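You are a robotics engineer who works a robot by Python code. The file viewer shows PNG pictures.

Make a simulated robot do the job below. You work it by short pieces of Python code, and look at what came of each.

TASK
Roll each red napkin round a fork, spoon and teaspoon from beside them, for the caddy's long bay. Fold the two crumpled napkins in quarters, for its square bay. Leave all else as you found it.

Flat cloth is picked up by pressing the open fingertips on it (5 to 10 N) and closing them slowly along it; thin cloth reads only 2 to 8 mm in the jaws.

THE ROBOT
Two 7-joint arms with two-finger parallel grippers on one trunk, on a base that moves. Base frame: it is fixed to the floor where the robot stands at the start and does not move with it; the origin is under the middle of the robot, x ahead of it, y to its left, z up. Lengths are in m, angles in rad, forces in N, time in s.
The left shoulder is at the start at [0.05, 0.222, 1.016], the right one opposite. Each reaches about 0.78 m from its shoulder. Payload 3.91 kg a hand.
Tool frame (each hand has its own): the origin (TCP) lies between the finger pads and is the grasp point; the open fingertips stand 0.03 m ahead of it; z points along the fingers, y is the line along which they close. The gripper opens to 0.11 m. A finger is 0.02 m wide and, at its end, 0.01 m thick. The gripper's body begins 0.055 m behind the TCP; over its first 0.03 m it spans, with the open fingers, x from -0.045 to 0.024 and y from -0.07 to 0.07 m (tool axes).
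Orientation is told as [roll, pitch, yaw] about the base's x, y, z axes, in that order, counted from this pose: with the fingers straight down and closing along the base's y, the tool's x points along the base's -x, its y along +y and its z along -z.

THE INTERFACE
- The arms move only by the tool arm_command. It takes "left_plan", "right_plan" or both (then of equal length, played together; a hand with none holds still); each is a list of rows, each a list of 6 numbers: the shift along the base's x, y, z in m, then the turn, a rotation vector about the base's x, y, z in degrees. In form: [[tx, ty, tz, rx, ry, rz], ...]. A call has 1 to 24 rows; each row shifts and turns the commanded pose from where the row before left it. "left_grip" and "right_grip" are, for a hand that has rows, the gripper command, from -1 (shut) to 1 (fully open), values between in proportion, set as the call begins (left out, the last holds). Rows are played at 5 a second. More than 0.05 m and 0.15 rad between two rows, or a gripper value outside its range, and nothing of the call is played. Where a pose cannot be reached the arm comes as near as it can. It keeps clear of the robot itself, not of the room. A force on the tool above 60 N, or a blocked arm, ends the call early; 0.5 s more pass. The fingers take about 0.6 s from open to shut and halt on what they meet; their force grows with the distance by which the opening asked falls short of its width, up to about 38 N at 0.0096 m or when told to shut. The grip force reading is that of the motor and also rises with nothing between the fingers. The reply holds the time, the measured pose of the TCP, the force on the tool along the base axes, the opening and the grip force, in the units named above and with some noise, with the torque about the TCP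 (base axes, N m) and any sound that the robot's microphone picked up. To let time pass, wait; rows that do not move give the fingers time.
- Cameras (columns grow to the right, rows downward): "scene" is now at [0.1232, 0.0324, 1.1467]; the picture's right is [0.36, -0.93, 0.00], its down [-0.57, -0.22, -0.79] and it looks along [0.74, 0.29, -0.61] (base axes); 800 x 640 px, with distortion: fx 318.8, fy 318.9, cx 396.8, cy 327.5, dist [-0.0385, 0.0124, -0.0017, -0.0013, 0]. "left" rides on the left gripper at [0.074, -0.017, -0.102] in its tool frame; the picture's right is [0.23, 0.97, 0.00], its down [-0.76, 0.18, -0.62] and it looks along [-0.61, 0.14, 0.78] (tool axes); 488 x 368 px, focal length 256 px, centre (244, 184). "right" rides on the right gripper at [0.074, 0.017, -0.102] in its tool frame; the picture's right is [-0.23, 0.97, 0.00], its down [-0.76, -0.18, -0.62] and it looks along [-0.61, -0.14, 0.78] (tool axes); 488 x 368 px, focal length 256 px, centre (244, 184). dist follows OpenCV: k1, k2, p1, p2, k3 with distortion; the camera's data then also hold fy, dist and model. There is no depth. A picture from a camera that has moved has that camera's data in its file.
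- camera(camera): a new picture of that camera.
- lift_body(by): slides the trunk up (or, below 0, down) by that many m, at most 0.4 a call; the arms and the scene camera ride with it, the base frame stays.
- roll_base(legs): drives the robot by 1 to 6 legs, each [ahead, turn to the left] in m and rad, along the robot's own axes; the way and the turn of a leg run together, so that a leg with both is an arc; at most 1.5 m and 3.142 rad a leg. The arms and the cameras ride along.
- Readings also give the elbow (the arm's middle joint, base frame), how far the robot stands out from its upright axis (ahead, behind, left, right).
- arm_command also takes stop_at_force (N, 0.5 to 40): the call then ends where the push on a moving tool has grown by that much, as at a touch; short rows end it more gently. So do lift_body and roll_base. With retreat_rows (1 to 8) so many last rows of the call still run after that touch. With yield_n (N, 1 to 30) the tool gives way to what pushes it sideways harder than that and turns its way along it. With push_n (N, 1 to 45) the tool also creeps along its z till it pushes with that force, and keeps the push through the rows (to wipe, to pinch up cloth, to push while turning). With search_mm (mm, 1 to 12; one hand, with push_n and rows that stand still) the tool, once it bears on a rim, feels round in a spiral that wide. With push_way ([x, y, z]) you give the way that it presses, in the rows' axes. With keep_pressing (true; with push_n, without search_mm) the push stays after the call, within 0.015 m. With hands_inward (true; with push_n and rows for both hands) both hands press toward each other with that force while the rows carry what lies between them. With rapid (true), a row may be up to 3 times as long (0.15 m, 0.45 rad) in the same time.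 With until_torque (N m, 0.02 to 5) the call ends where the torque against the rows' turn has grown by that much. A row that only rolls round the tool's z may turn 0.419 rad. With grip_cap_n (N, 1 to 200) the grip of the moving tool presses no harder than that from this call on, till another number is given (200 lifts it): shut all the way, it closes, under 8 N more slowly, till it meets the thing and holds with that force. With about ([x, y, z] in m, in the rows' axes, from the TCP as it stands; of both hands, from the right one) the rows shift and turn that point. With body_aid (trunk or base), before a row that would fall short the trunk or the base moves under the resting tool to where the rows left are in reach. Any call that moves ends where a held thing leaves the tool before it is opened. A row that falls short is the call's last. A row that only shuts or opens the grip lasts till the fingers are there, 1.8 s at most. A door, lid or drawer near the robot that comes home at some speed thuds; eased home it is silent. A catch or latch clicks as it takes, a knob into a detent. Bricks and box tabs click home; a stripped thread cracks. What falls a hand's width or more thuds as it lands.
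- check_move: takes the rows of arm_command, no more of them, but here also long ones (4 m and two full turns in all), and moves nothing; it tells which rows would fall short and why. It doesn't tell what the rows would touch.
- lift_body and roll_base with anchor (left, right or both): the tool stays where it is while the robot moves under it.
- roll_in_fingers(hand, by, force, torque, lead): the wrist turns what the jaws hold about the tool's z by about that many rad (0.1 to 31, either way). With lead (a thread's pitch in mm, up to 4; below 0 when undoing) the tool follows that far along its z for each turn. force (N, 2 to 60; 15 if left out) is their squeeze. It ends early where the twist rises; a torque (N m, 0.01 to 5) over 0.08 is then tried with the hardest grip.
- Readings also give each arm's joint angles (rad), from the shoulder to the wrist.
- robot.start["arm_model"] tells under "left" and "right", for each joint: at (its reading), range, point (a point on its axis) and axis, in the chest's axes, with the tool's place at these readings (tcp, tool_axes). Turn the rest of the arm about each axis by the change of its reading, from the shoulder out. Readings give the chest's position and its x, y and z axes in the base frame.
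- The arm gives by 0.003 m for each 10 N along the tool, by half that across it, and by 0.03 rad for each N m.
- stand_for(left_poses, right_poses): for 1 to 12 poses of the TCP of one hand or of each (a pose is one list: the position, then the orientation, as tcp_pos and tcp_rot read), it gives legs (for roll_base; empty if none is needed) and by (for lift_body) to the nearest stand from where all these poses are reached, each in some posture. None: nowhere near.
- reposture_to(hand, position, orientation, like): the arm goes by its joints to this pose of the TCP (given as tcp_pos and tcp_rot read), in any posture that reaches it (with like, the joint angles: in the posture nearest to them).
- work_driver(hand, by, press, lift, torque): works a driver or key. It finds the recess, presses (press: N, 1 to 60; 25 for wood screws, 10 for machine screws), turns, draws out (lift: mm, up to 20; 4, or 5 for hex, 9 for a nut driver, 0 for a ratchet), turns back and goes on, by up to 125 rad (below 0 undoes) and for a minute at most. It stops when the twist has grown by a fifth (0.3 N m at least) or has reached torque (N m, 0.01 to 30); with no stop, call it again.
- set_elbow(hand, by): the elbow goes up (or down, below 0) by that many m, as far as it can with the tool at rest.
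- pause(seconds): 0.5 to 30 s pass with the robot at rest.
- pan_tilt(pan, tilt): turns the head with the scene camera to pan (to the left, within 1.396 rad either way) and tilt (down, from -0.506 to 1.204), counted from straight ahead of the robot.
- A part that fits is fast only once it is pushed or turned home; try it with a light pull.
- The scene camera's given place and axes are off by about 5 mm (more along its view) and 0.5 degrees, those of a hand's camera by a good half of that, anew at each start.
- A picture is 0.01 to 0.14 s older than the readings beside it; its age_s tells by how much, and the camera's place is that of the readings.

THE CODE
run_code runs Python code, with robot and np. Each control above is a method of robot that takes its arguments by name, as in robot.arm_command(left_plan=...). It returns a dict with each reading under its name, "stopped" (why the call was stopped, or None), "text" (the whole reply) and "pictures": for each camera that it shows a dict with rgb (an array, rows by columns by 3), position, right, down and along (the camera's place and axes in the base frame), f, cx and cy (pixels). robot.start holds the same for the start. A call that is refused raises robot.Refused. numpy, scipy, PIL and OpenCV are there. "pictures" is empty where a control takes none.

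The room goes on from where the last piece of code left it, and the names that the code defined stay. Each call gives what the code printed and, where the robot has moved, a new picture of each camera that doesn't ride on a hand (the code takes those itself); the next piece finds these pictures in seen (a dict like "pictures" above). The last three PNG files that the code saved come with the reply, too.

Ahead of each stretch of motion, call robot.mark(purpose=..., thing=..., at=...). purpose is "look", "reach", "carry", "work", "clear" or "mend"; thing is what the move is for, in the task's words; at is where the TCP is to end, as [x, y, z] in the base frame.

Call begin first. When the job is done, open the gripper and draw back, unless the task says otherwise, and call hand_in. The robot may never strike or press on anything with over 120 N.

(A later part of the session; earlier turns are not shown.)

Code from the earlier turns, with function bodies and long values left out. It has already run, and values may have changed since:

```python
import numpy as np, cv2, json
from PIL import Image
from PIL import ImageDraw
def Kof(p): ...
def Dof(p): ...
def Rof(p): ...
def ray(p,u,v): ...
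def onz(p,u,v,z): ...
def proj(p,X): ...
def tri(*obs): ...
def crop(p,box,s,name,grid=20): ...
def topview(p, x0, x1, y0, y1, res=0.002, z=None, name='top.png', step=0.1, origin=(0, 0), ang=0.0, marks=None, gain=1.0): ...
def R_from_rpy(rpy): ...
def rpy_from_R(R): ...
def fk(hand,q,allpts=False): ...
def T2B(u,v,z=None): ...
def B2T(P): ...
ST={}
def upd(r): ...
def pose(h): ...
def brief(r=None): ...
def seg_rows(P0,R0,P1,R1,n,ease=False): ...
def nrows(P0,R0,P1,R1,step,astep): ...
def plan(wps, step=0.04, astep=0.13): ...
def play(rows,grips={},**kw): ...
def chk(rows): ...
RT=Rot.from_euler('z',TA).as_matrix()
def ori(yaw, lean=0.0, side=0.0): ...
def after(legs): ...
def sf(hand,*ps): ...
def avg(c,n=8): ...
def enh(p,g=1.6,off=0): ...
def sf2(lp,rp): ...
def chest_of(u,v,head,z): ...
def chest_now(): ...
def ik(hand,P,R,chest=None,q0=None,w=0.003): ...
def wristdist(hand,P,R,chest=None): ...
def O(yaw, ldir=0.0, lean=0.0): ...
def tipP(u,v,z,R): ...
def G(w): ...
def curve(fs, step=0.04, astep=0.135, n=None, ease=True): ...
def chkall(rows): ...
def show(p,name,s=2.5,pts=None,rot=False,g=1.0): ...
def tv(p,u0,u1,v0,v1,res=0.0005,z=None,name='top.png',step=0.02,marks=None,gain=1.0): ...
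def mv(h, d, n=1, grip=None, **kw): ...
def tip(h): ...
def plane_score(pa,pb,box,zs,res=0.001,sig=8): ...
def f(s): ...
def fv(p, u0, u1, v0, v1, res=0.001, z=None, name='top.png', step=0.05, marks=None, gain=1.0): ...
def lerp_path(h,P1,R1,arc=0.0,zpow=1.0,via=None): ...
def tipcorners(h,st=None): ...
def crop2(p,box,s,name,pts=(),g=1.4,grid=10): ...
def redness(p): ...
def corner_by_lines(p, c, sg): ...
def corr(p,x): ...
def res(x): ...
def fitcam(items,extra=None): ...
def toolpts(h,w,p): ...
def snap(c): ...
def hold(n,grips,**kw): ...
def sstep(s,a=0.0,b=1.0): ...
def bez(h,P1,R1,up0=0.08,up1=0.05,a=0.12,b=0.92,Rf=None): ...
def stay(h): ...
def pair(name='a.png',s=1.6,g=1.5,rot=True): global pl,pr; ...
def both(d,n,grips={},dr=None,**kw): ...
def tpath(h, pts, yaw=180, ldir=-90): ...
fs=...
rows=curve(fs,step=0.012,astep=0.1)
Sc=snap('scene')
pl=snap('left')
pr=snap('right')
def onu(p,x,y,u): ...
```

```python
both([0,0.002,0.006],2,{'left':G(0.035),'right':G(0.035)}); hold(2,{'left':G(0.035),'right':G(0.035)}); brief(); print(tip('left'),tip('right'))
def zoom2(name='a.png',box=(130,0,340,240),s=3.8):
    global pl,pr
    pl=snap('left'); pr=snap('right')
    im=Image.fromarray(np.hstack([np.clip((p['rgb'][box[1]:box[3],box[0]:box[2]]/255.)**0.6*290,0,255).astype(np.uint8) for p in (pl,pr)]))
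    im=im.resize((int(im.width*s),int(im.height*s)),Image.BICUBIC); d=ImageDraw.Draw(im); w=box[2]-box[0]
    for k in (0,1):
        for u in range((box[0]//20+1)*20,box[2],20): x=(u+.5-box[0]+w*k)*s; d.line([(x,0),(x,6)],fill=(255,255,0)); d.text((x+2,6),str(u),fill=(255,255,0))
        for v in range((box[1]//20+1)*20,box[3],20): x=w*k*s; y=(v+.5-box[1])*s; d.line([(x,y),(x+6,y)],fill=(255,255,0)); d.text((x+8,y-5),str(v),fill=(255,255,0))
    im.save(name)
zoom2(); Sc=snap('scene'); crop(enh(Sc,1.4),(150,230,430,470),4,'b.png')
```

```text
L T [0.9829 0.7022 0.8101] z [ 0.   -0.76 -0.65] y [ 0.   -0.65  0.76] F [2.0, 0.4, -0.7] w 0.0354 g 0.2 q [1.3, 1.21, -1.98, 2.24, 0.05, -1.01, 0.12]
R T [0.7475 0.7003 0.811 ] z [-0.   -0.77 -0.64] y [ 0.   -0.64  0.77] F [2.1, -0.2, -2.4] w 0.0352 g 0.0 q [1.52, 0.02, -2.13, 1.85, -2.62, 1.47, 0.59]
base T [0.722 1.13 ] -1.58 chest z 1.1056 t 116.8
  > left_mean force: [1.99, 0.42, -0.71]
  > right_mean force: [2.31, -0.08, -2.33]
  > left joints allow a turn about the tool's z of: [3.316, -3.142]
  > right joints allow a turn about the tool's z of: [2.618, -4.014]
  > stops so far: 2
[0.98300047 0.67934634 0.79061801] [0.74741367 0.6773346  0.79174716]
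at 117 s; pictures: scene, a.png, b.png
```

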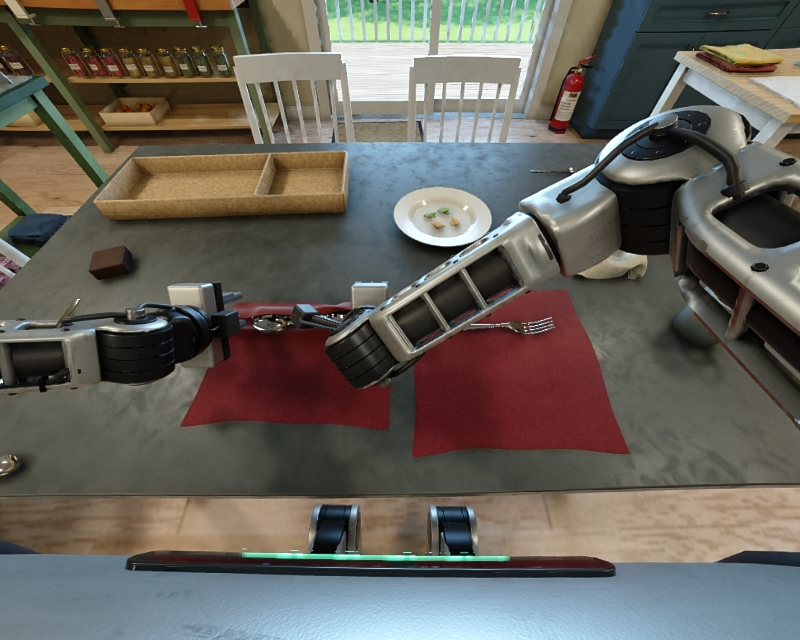

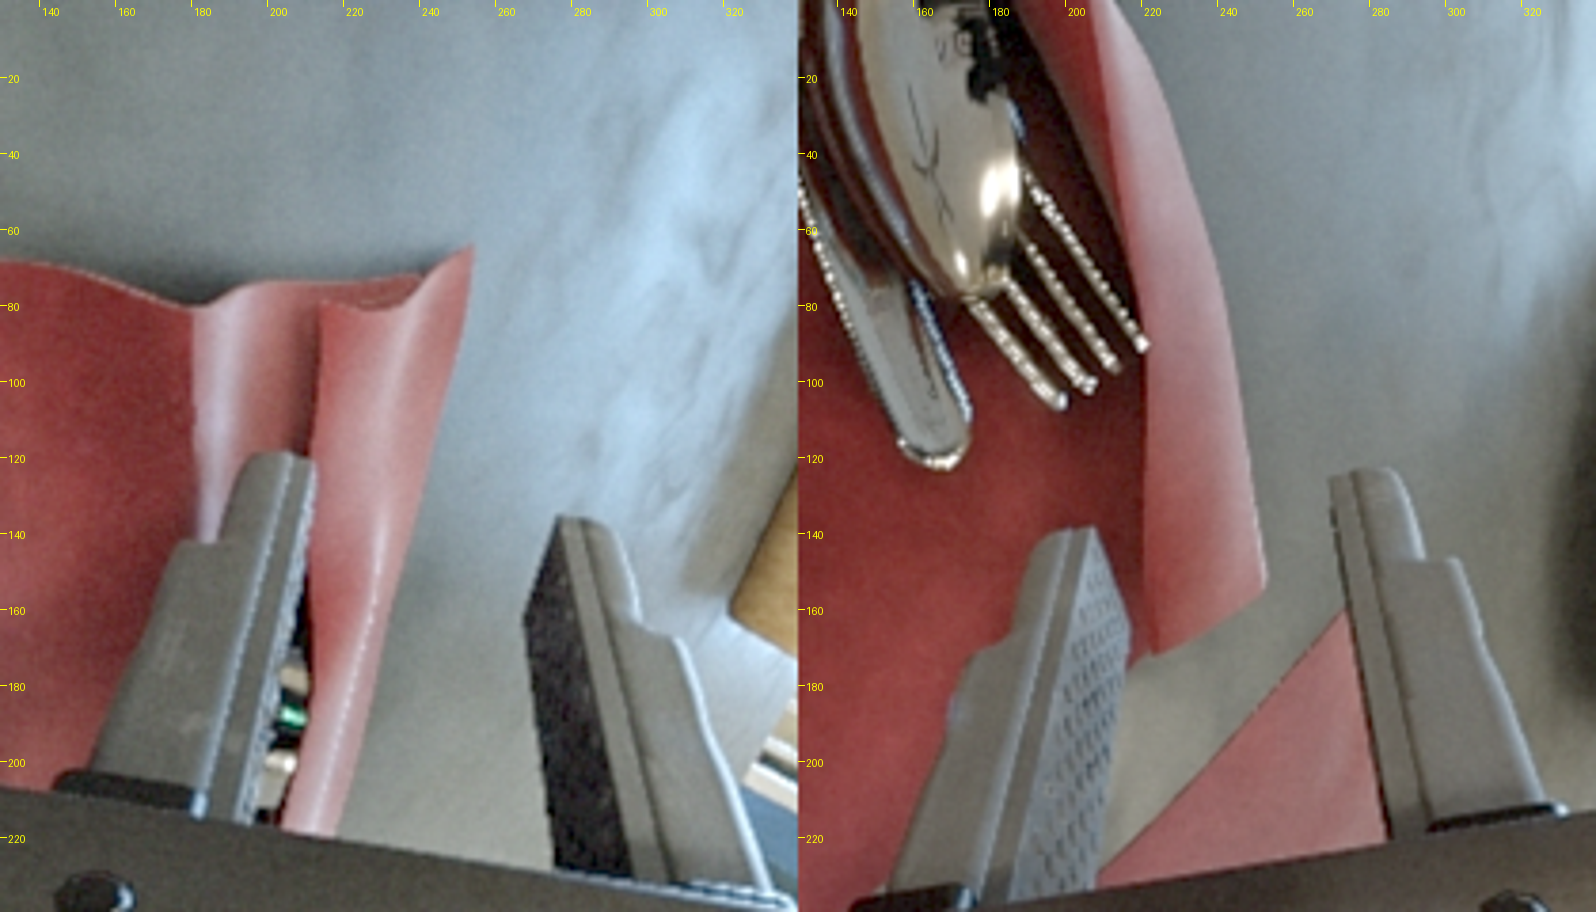

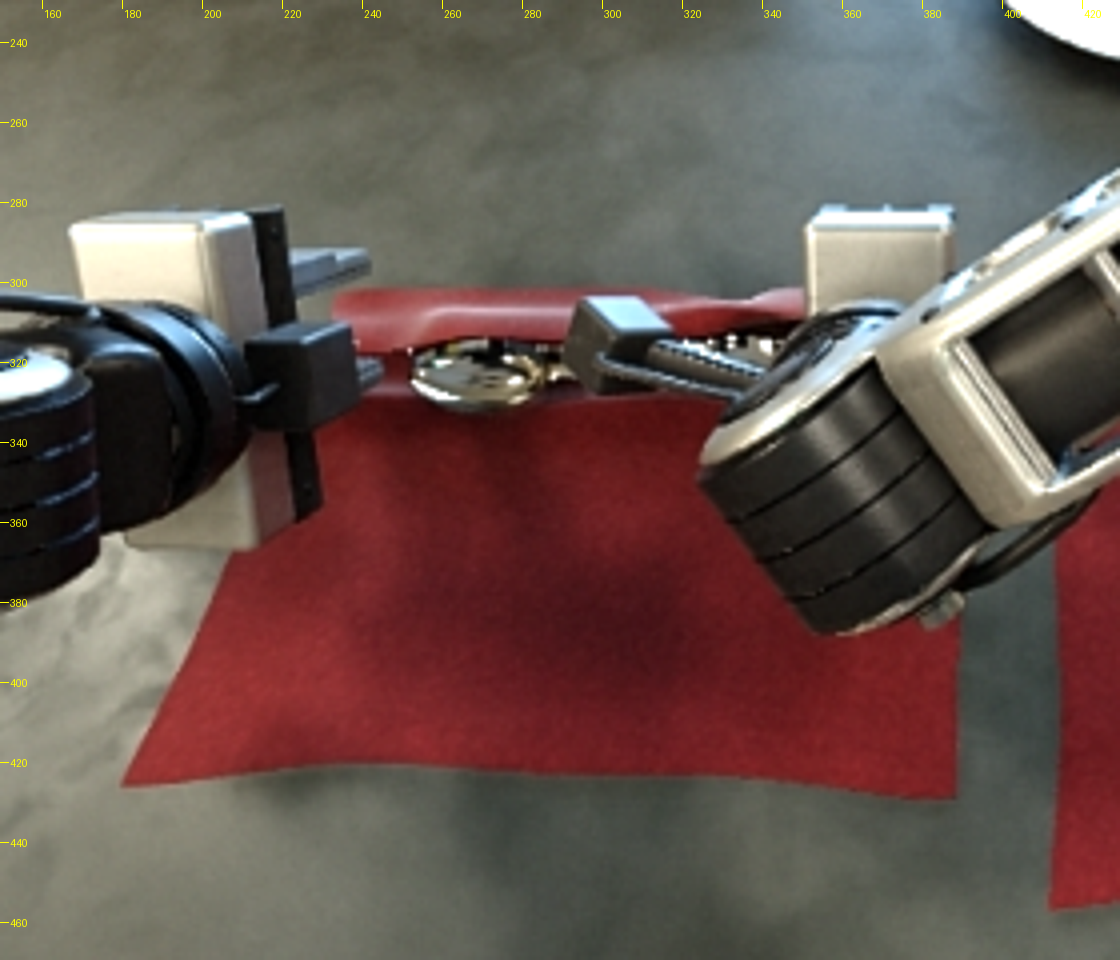

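```python
for q in [(130,69),(155,73),(180,80),(195,74),(215,73),(240,72),(238,78),(228,81),(214,79),(245,70),(254,64)]: print(q,onu(pl,*q,1.003))
for q in [(221,172),(253,155)]: print(q,onu(pr,*q,0.72),onu(pr,*q,0.715))
print(tri((Sc,233,303.5),(pl,254,64)), B2T(tri((Sc,233,303.5),(pl,254,64))[0]))
crop(enh(snap('left'),2.2),(160,40,280,130),12,'a.png',10)
```

```text
(130, 69) [1.003  0.7052 0.7243]
(155, 73) [1.003  0.6945 0.7321]
(180, 80) [1.003  0.6864 0.7446]
(195, 74) [1.003  0.6691 0.7379]
(215, 73) [1.003  0.652  0.7389]
(240, 72) [1.003  0.6274 0.7408]
(238, 78) [1.003  0.6405 0.7503]
(228, 81) [1.003  0.6538 0.753 ]
(214, 79) [1.003  0.6618 0.7479]
(245, 70) [1.003  0.618  0.7379]
(254, 64) [1.003  0.5926 0.7271]
(221, 172) [0.72   0.6773 0.7643] [0.715 0.673 0.758]
(253, 155) [0.72   0.6511 0.7735] [0.715  0.6455 0.7677]
(array([1.35037621, 0.62416295, 0.75961512]), [0.0008, 0.0008]) [1.01535566 0.64028101 0.75961512]
at 117 s; pictures: a.png
```

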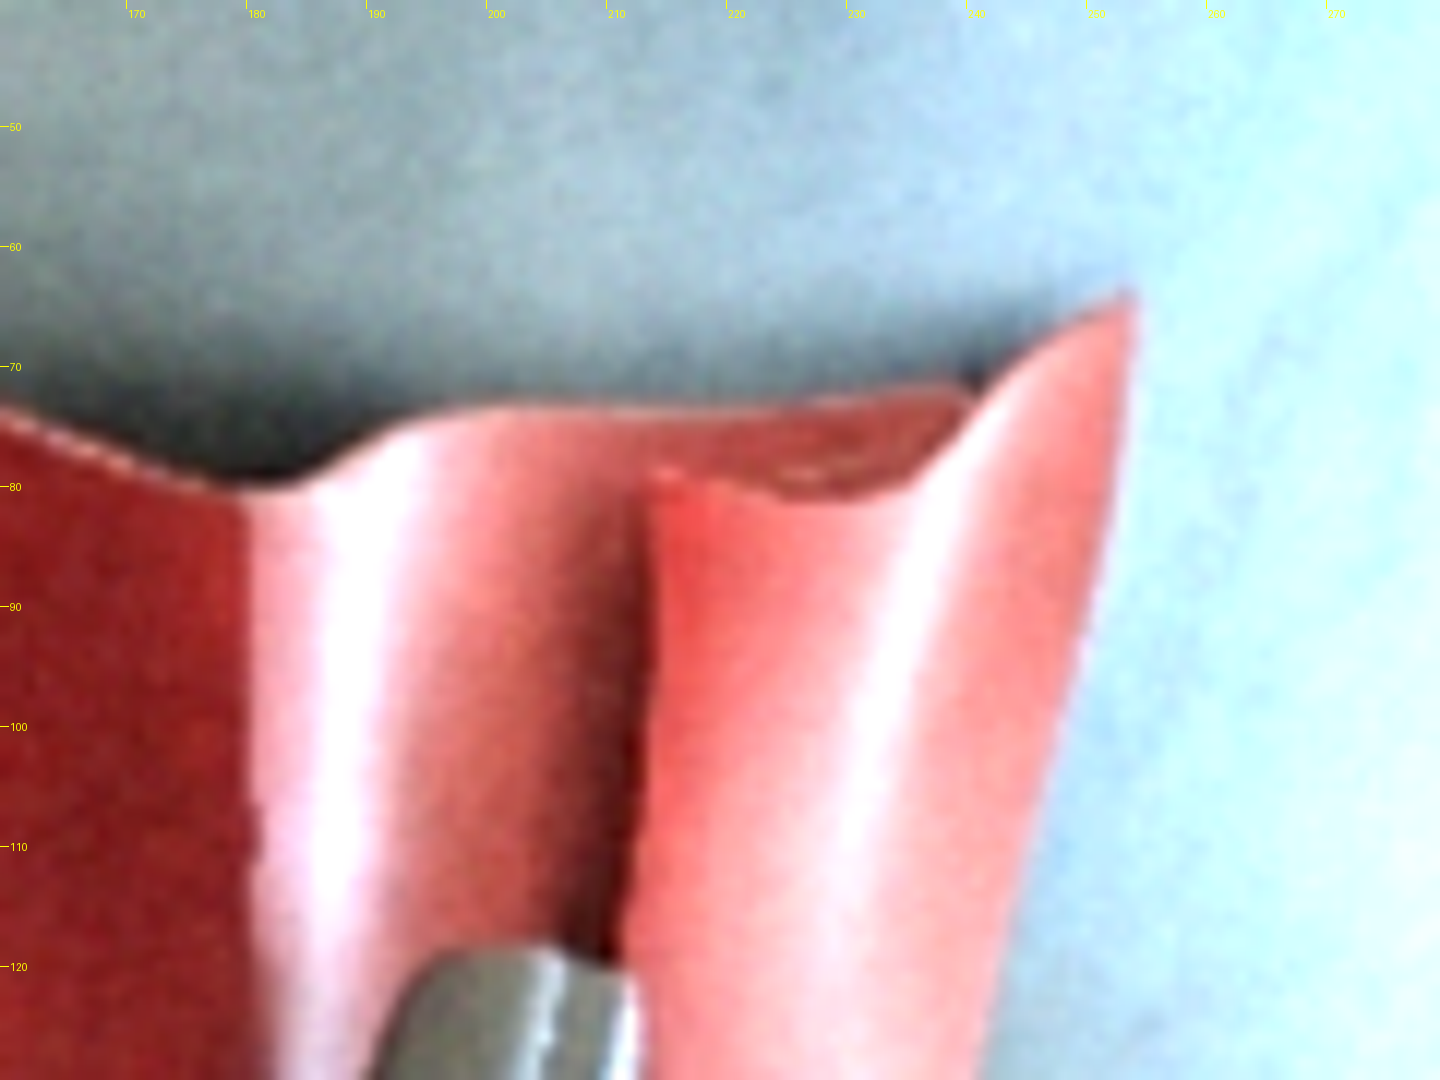

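```python
robot.mark(purpose='mend',thing='red napkin',at=[float(x) for x in tipP(0.985,0.655,0.80,O(180))])
fs={'left':tpath('left',[(0.983,0.675,0.805,30),(0.985,0.655,0.80,0)]),'right':tpath('right',[(0.748,0.675,0.805,30),(0.748,0.655,0.80,0)])}
rows=curve(fs,step=0.02,astep=0.14); play(rows); brief()
zoom2(box=(120,0,360,240),s=3.3); Sc=avg('scene',3); crop(enh(Sc,1.4),(210,270,410,350),7,'b.png',10)
fv(Sc,0.68,1.05,0.55,0.93,0.0005,z=0.766,gain=1.4,step=0.02)
```

```text
L T [0.9845 0.6554 0.8299] z [ 0. -0. -1.] y [-0.01 -1.    0.  ] F [1.7, 0.1, -1.8] w 0.0354 g 0.0 q [1.61, 0.88, -1.9, 1.62, 1.57, -1.26, -0.83]
R T [0.7482 0.6546 0.8304] z [ 0.  0. -1.] y [ 0. -1. -0.] F [-0.3, 1.6, -0.1] w 0.0352 g 0.1 q [1.51, 0.05, -1.79, 1.22, -1.54, 1.35, -0.42]
base T [0.722 1.13 ] -1.58 chest z 1.1054 t 118.8
  > left joints allow a turn about the tool's z of: [2.094, -3.84]
  > right joints allow a turn about the tool's z of: [3.491, -2.443]
  > stops so far: 2
at 119 s; pictures: scene, a.png, b.png, top.png
```

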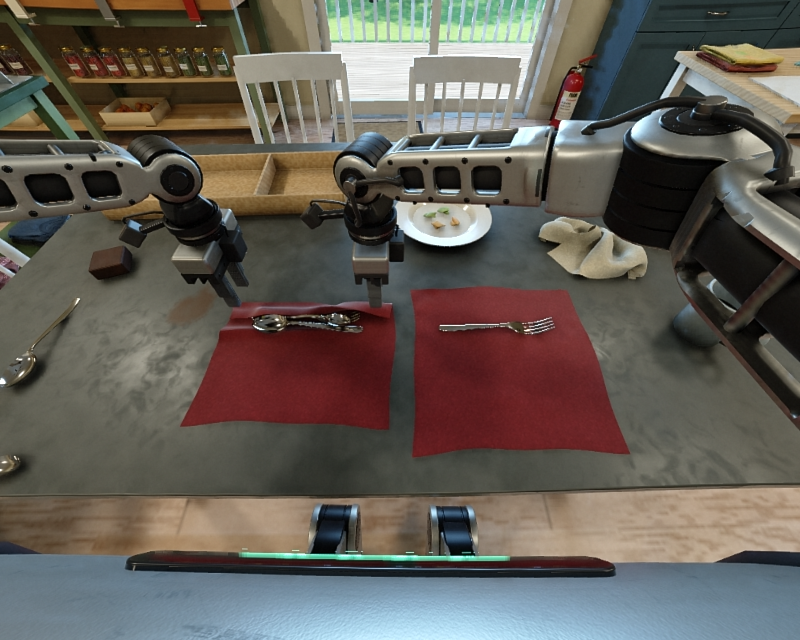

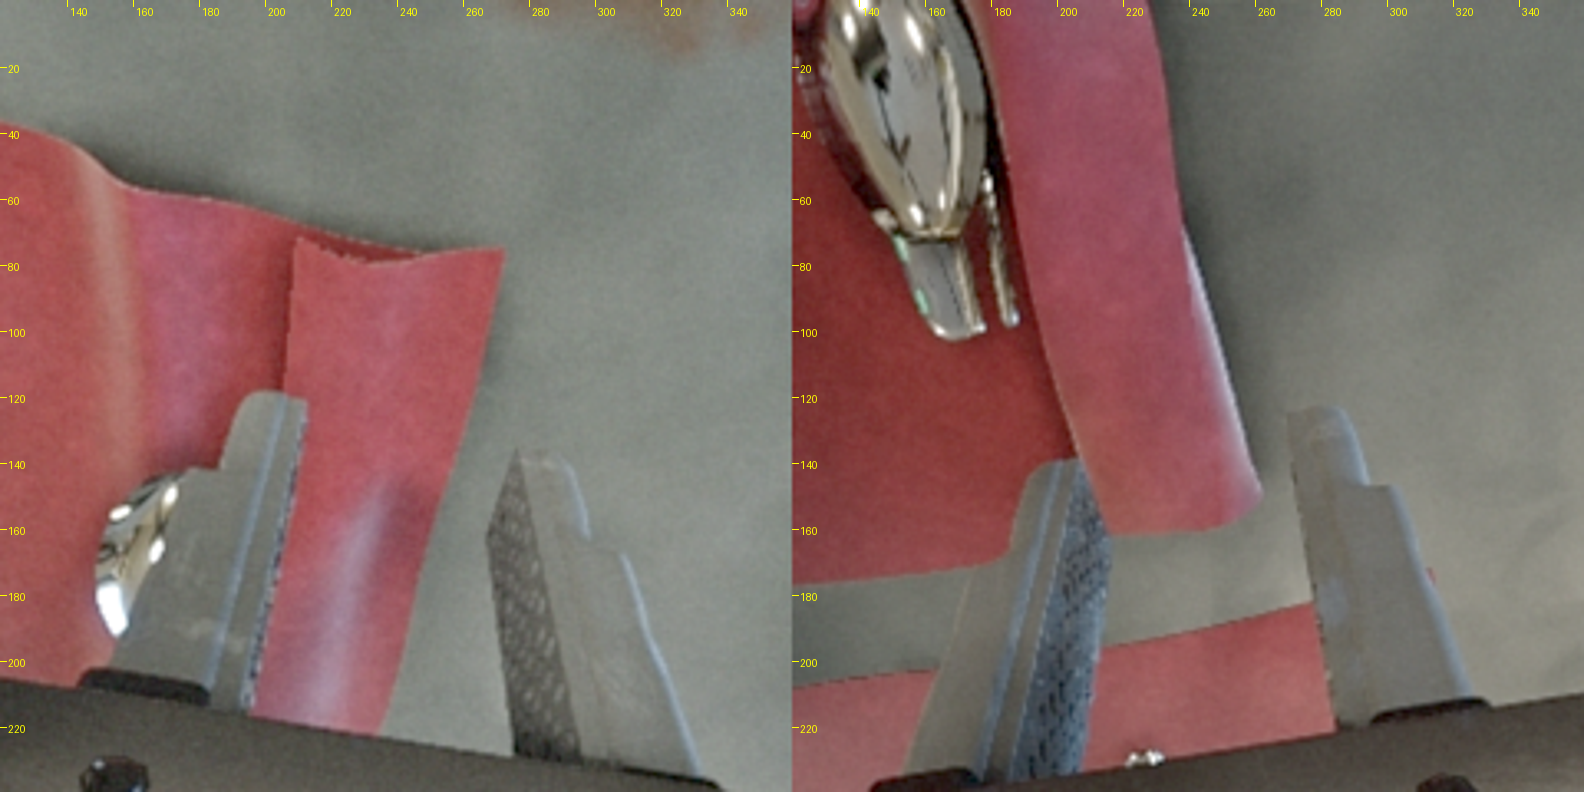

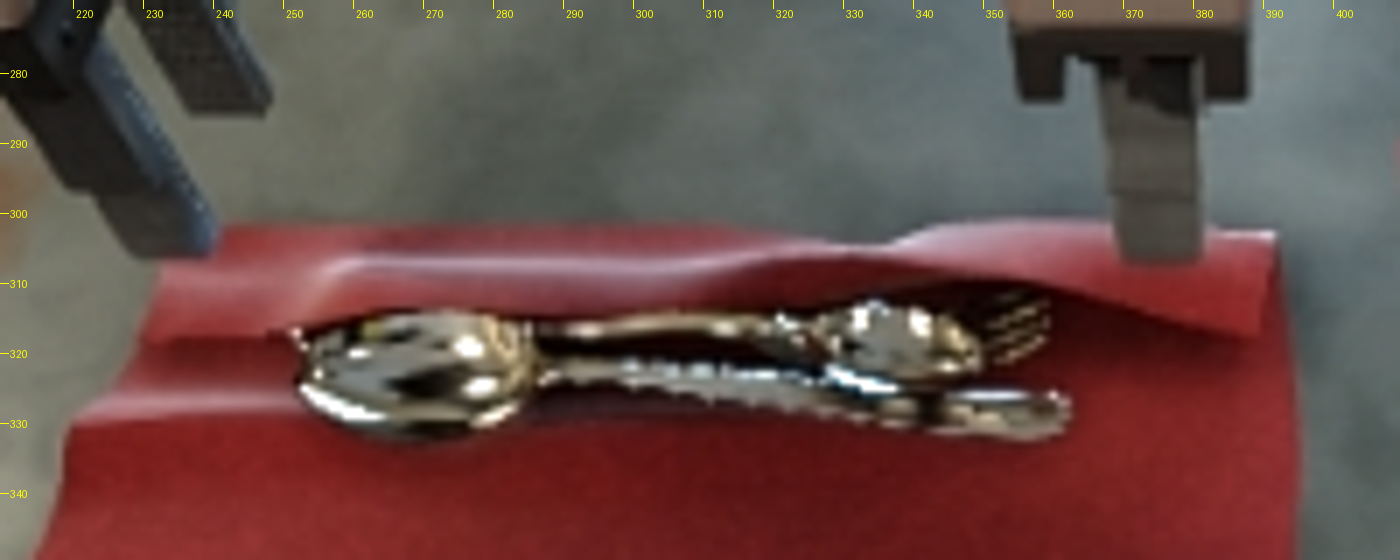

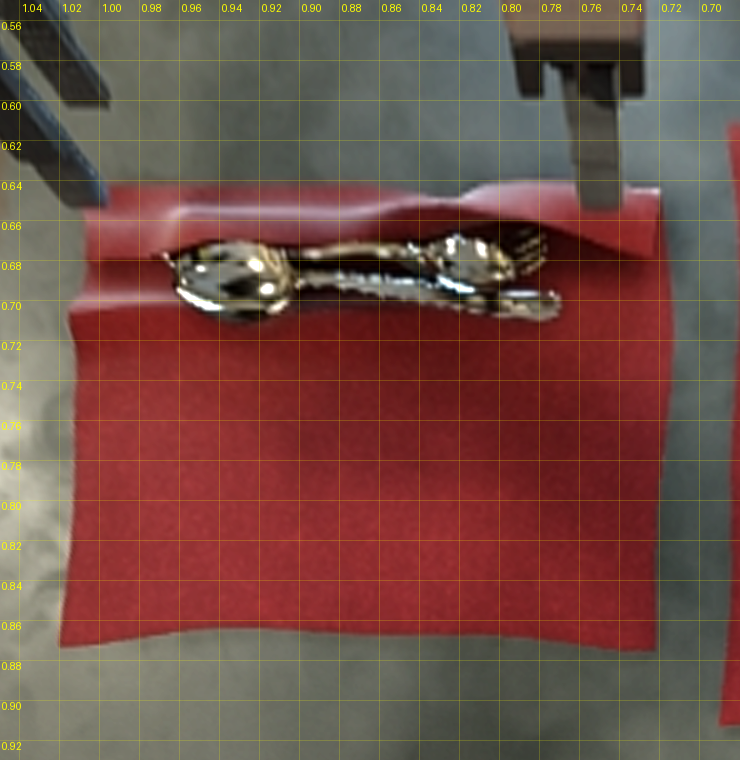

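```python
Rv=O(180); Rt=O(180,-90,4)
rows=plan({'left':[(tipP(0.995,0.670,0.778,Rv),Rv),(tipP(0.995,0.670,0.763,Rv),Rv)],'right':[(tipP(0.742,0.669,0.778,Rt),Rt),(tipP(0.742,0.669,0.765,Rt),Rt)]},step=[0.014,0.006])
play(rows,{'left':G(0.032),'right':G(0.023)})
Z6=[0.]*6
play({'left':[Z6]*3,'right':[Z6]*3},push_n=6); print(tip('left'),tip('right'),ST['left_ft_force'],ST['right_ft_force'])
hold(2,{'left':G(0.057),'right':G(0.053)},push_n=6); brief()
zoom2(box=(120,0,360,240),s=3.3); Sc=avg('scene',2); crop(enh(Sc,1.4),(210,270,410,350),7,'b.png',10)
```

```text
[0.99559859 0.66928292 0.76080079] [0.74168572 0.66930266 0.76288027] [1.2, 3.8, 8.3] [-1.6, 0.0, 6.1]
L T [0.9953 0.6695 0.7904] z [-0.  0. -1.] y [ 0. -1. -0.] F [1.3, 2.1, 6.0] w 0.0571 g 0.0 q [1.54, 0.9, -1.95, 1.63, 1.53, -1.17, -0.82]
R T [0.7423 0.6709 0.7939] z [-0.   -0.07 -1.  ] y [-0.   -1.    0.07] F [-1.4, -3.2, 5.6] w 0.0523 g 0.1 q [1.47, 0.09, -1.86, 1.34, -1.68, 1.24, -0.28]
base T [0.722 1.13 ] -1.58 chest z 1.1067 t 122.5
  > left_mean force: [1.25, 2.11, 5.93]
  > right_mean force: [-1.42, -3.24, 5.61]
  > left joints allow a turn about the tool's z of: [2.094, -3.84]
  > right joints allow a turn about the tool's z of: [3.316, -2.618]
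  > stops so far: 2
at 123 s; pictures: scene, a.png, b.png
```

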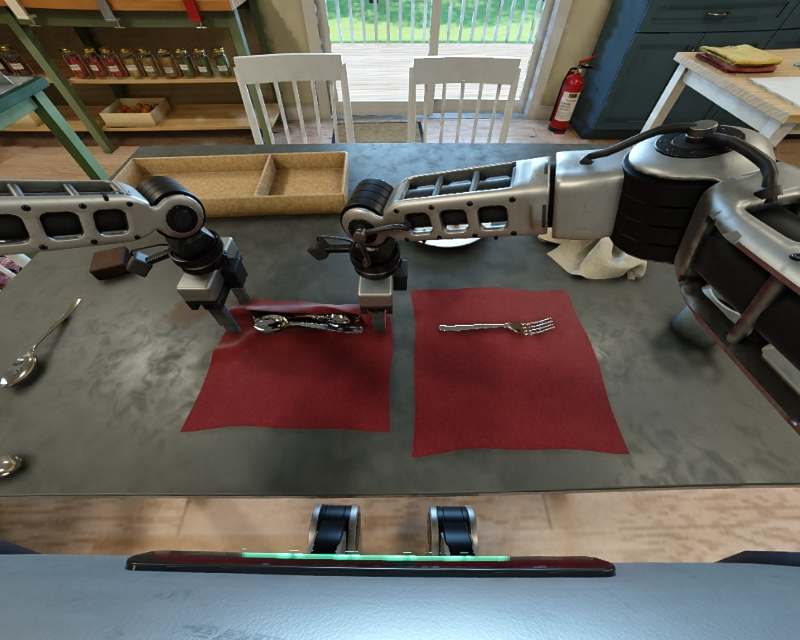

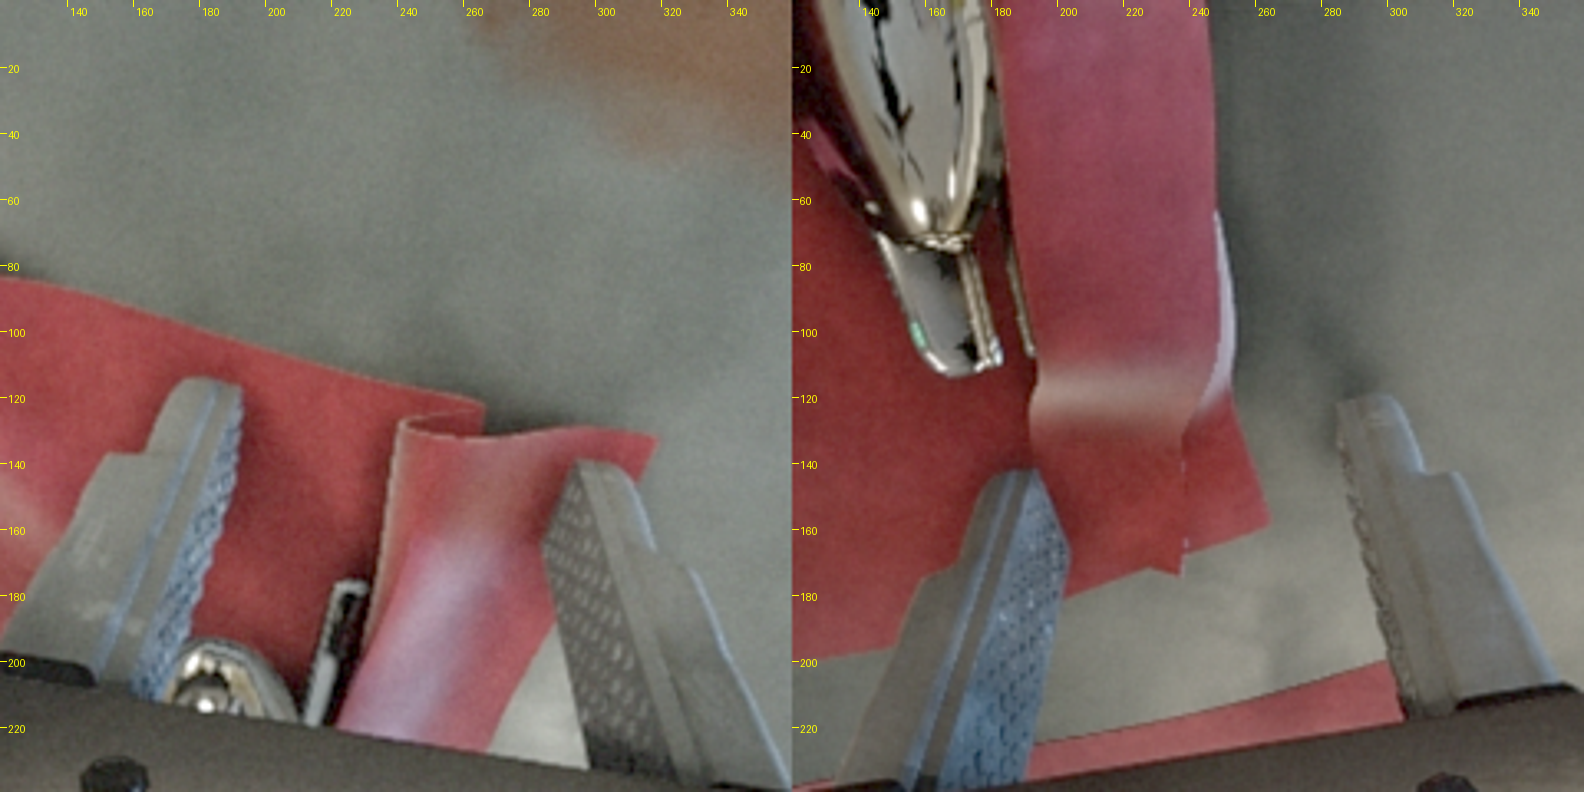

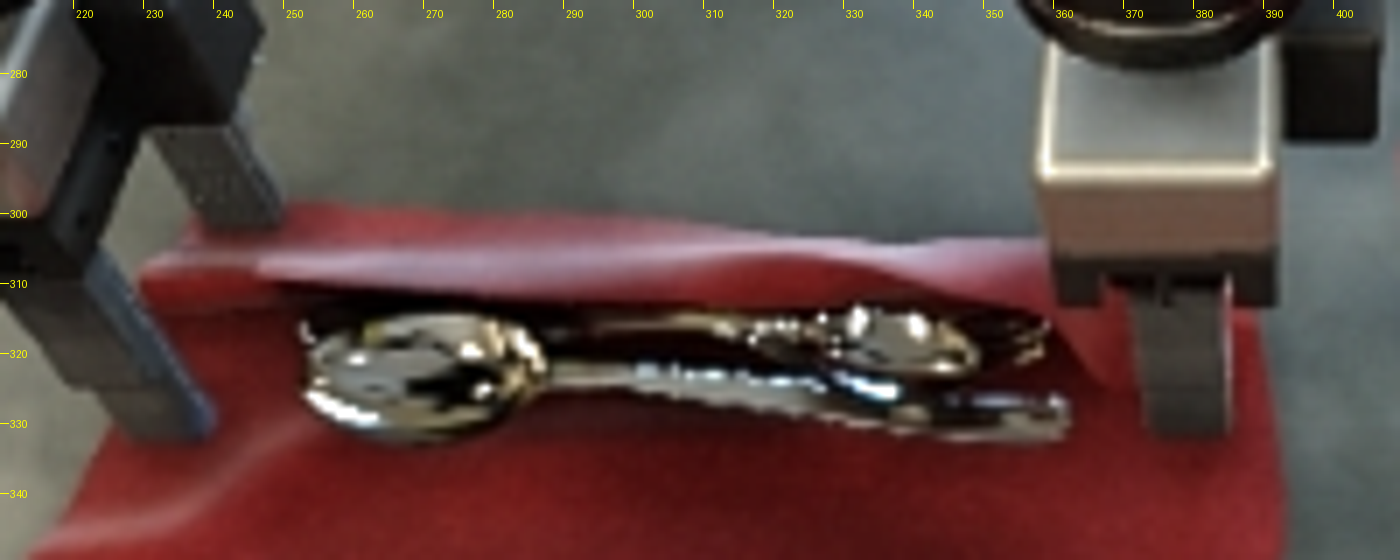

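```python
for q,z in [((238,173),0.763),((238,135),0.763),((265,158),0.762),((252,120),0.762),((193,125),0.765),((247,60),0.772),((185,60),0.775)]: print('R',q,B2T(onz(pr,*q,z)).round(4))
for q,z in [((318,132),0.761),((267,122),0.763),((241,128),0.77)]: print('L',q,B2T(onz(pl,*q,z)).round(4))
```

```text
R (238, 173) [0.7231 0.6752 0.763 ]
R (238, 135) [0.749  0.6688 0.763 ]
R (265, 158) [0.7288 0.6565 0.762 ]
R (252, 120) [0.7554 0.6591 0.762 ]
R (193, 125) [0.7622 0.6908 0.765 ]
R (247, 60) [0.7884 0.6554 0.772 ]
R (185, 60) [0.7956 0.6814 0.775 ]
L (318, 132) [1.0124 0.6269 0.761 ]
L (267, 122) [1.0126 0.6568 0.763 ]
L (241, 128) [1.0094 0.6704 0.77  ]
at 123 s; pictures: none, as the robot has not moved
```

```python
Rt=O(180,-90,1.2)
rows=plan({'right':[(tipP(0.742,0.675,0.776,Rt),Rt),(tipP(0.742,0.697,0.776,Rt),Rt),(tipP(0.742,0.697,0.766,Rt),Rt)]},step=[0.015,0.012,0.006])
play({'right':rows['right'][:1]}); play({'right':rows['right'][1:]},{'right':G(0.03)})
play({'left':[Z6]*3,'right':[Z6]*3},push_n=6); print(tip('left'),tip('right'),ST['left_ft_force'],ST['right_ft_force'])
both([0,0,0],2,{'left':G(0.072),'right':G(0.06)},dr=[0,-0.009,0],push_n=6); brief()
zoom2(box=(120,0,360,240),s=3.3); Sc=avg('scene',2); crop(enh(Sc,1.4),(210,270,410,350),7,'b.png',10)
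```

```text
[0.99528373 0.66951923 0.76050012] [0.74142238 0.69720998 0.76200799] [1.3, 1.8, 5.7] [-1.8, 0.1, 4.0]
L T [0.9952 0.6696 0.7905] z [-0. -0. -1.] y [ 0. -1.  0.] F [0.9, 0.3, 5.3] w 0.072 g 0.1 q [1.54, 0.9, -1.95, 1.63, 1.53, -1.17, -0.82]
R T [0.7415 0.689  0.7919] z [-0.   -0.02 -1.  ] y [-0.   -1.    0.02] F [-1.5, 3.5, 7.2] w 0.0603 g 0.0 q [1.46, 0.1, -1.85, 1.38, -1.64, 1.26, -0.28]
base T [0.722 1.13 ] -1.58 chest z 1.1067 t 126.2
  > left joints allow a turn about the tool's z of: [2.094, -3.84]
  > right joints allow a turn about the tool's z of: [3.316, -2.618]
  > stops so far: 2
at 126 s; pictures: scene, a.png, b.png
```

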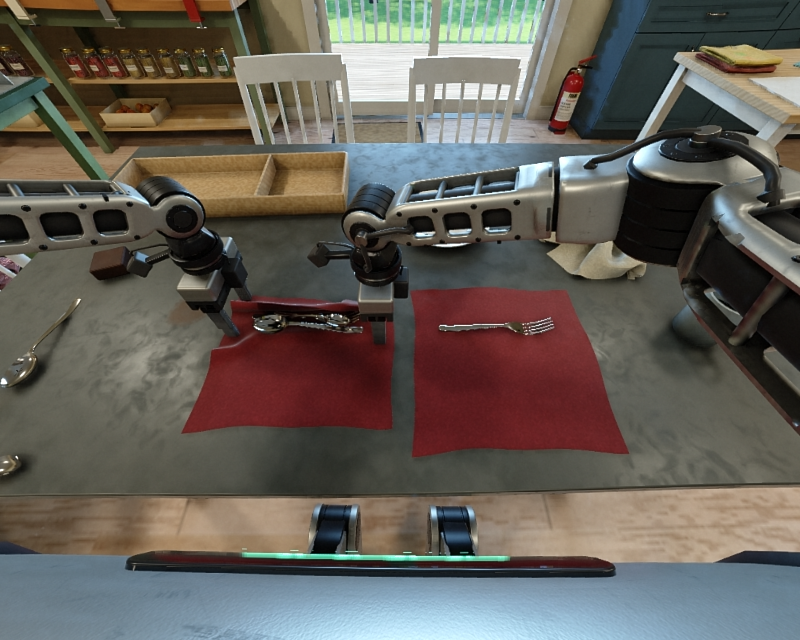

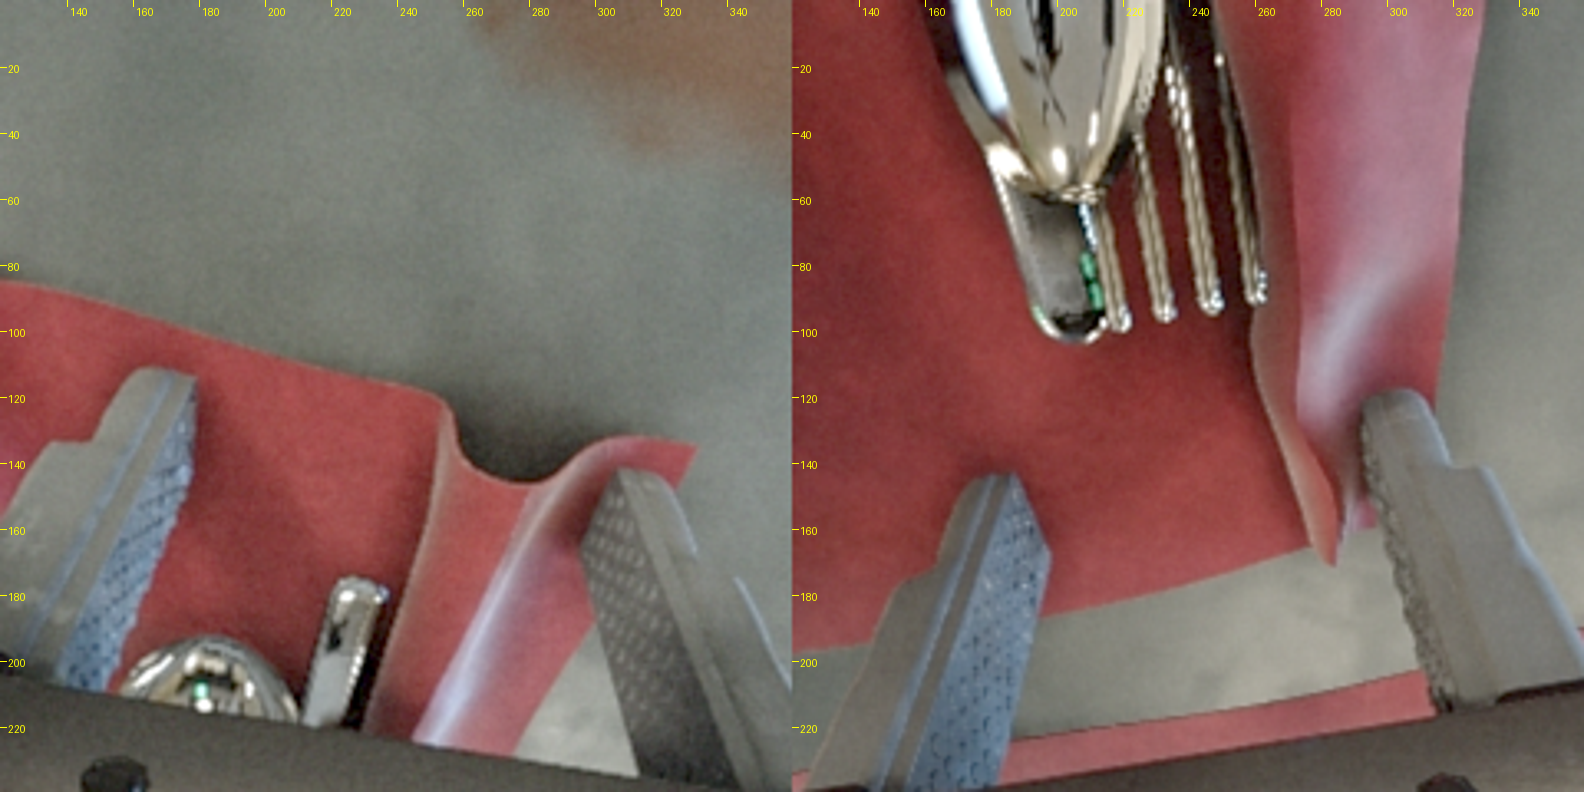

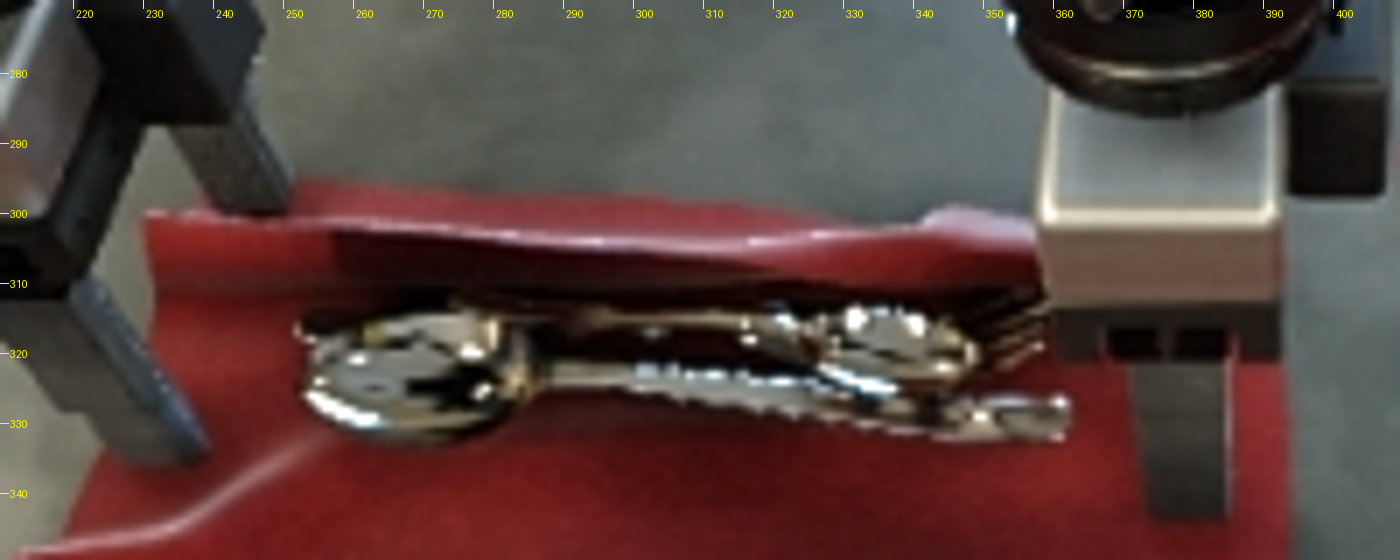

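```python
both([0,-0.008,0],3,{'left':G(0.084),'right':G(0.086)},dr=[0,-0.018,0],push_n=6); brief()
zoom2(box=(120,0,380,240),s=3.0); Sc=avg('scene',2); fv(Sc,0.68,1.05,0.55,0.93,0.0005,z=0.762,gain=1.4,step=0.02)
```

```text
L T [0.9953 0.6627 0.7904] z [-0.  0. -1.] y [ 0.01 -1.   -0.  ] F [0.3, 3.9, 7.7] w 0.084 g 0.8 q [1.53, 0.88, -1.94, 1.59, 1.54, -1.18, -0.83]
R T [0.7415 0.672  0.7916] z [-0.   -0.01 -1.  ] y [-0.   -1.    0.01] F [-1.9, 2.1, 5.8] w 0.0864 g 0.1 q [1.45, 0.08, -1.84, 1.28, -1.61, 1.27, -0.35]
base T [0.722 1.13 ] -1.58 chest z 1.1067 t 127.3
  > left joints allow a turn about the tool's z of: [2.094, -3.84]
  > right joints allow a turn about the tool's z of: [3.316, -2.618]
  > stops so far: 2
at 127 s; pictures: scene, a.png, top.png
```

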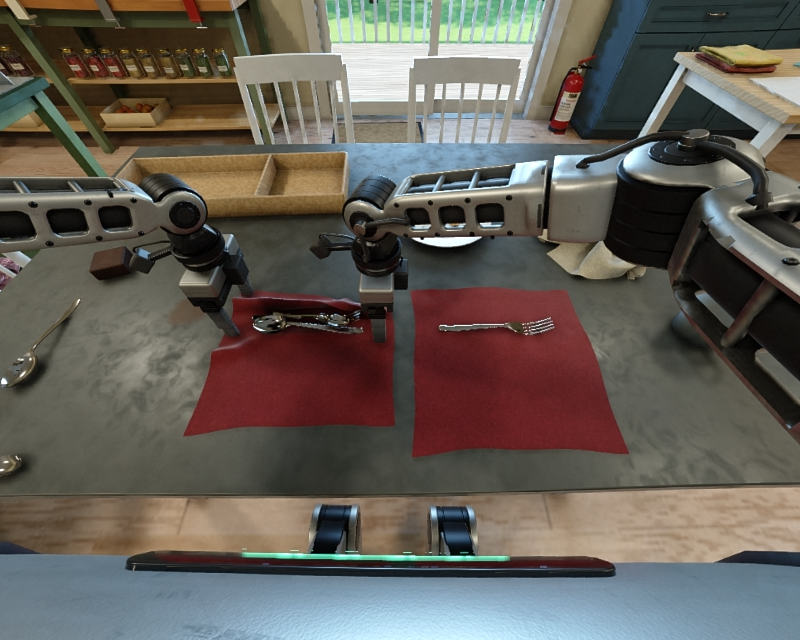

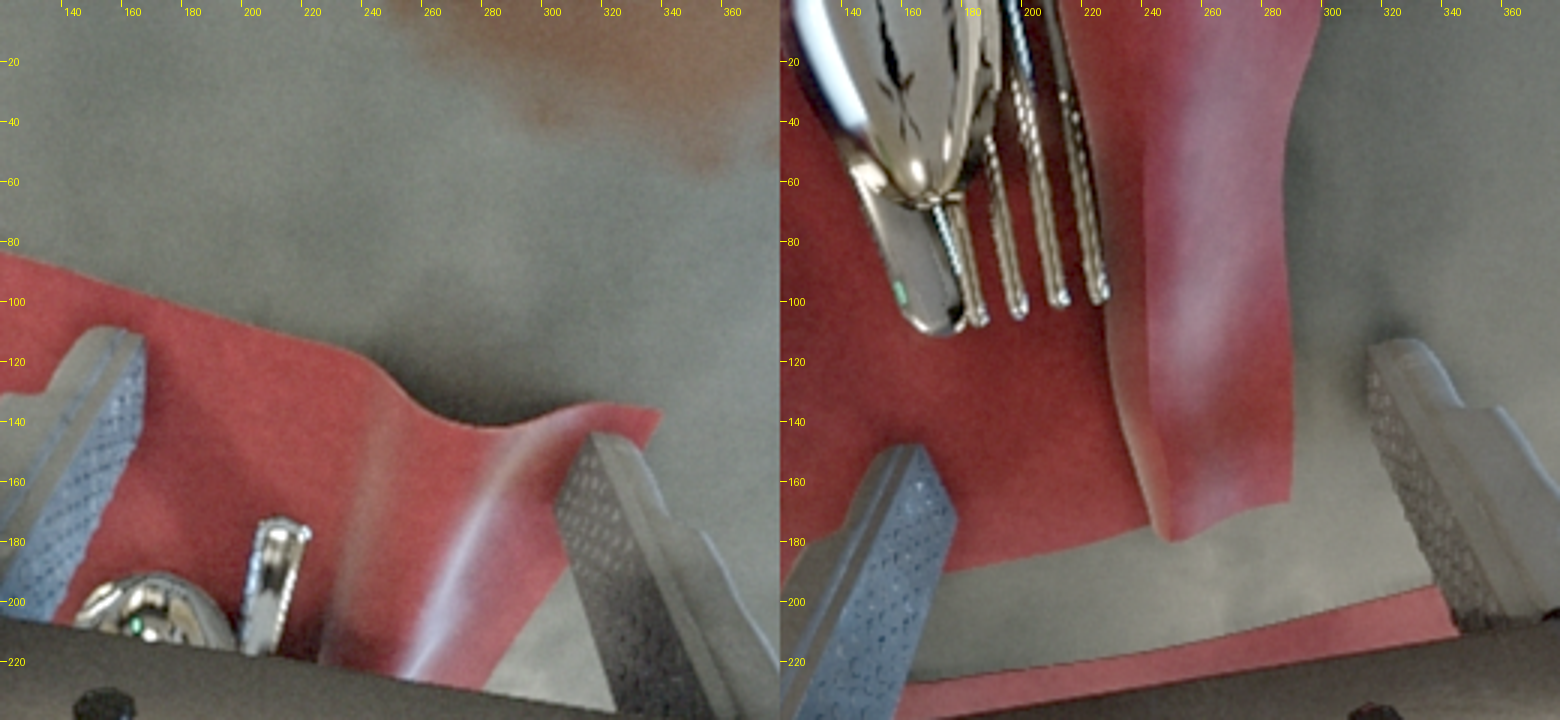

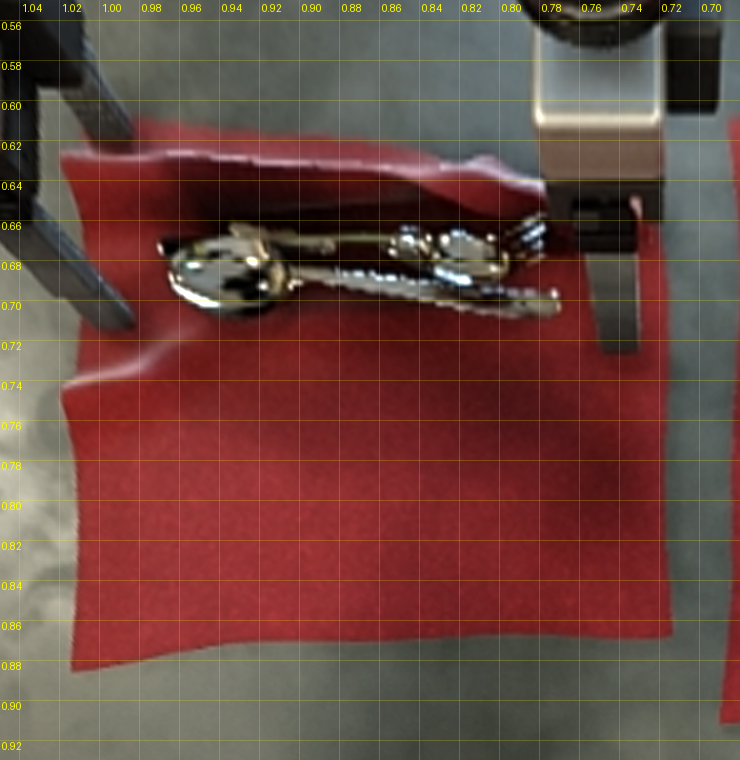

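```python
Rv=O(180)
rows=plan({'left':[(tipP(0.993,0.66,0.785,Rv),Rv),(tipP(0.99,0.635,0.80,Rv),Rv)],'right':[(tipP(0.742,0.67,0.79,Rv),Rv),(tipP(0.735,0.635,0.815,Rv),Rv)]},step=[0.015,0.02])
play(rows); brief()
zoom2(box=(120,0,380,240),s=3.0); Sc=avg('scene',4); crop(enh(Sc,1.5),(215,275,405,350),8,'b.png',10); fv(Sc,0.68,1.05,0.55,0.93,0.0005,z=0.762,gain=1.4,step=0.02)
```

```text
L T [0.9896 0.6334 0.8275] z [-0.  0. -1.] y [-0. -1. -0.] F [-0.6, 0.8, -1.0] w 0.084 g 0.1 q [1.58, 0.83, -1.88, 1.5, 1.6, -1.27, -0.9]
R T [0.7345 0.6336 0.8431] z [ 0.   -0.01 -1.  ] y [-0.   -1.    0.01] F [-0.9, 0.8, 0.3] w 0.0863 g 0.2 q [1.53, 0.07, -1.77, 1.17, -1.54, 1.36, -0.48]
base T [0.722 1.13 ] -1.58 chest z 1.1067 t 128.7
  > left joints allow a turn about the tool's z of: [2.094, -3.84]
  > right joints allow a turn about the tool's z of: [3.491, -2.443]
  > stops so far: 2
at 129 s; pictures: scene, a.png, b.png, top.png
```

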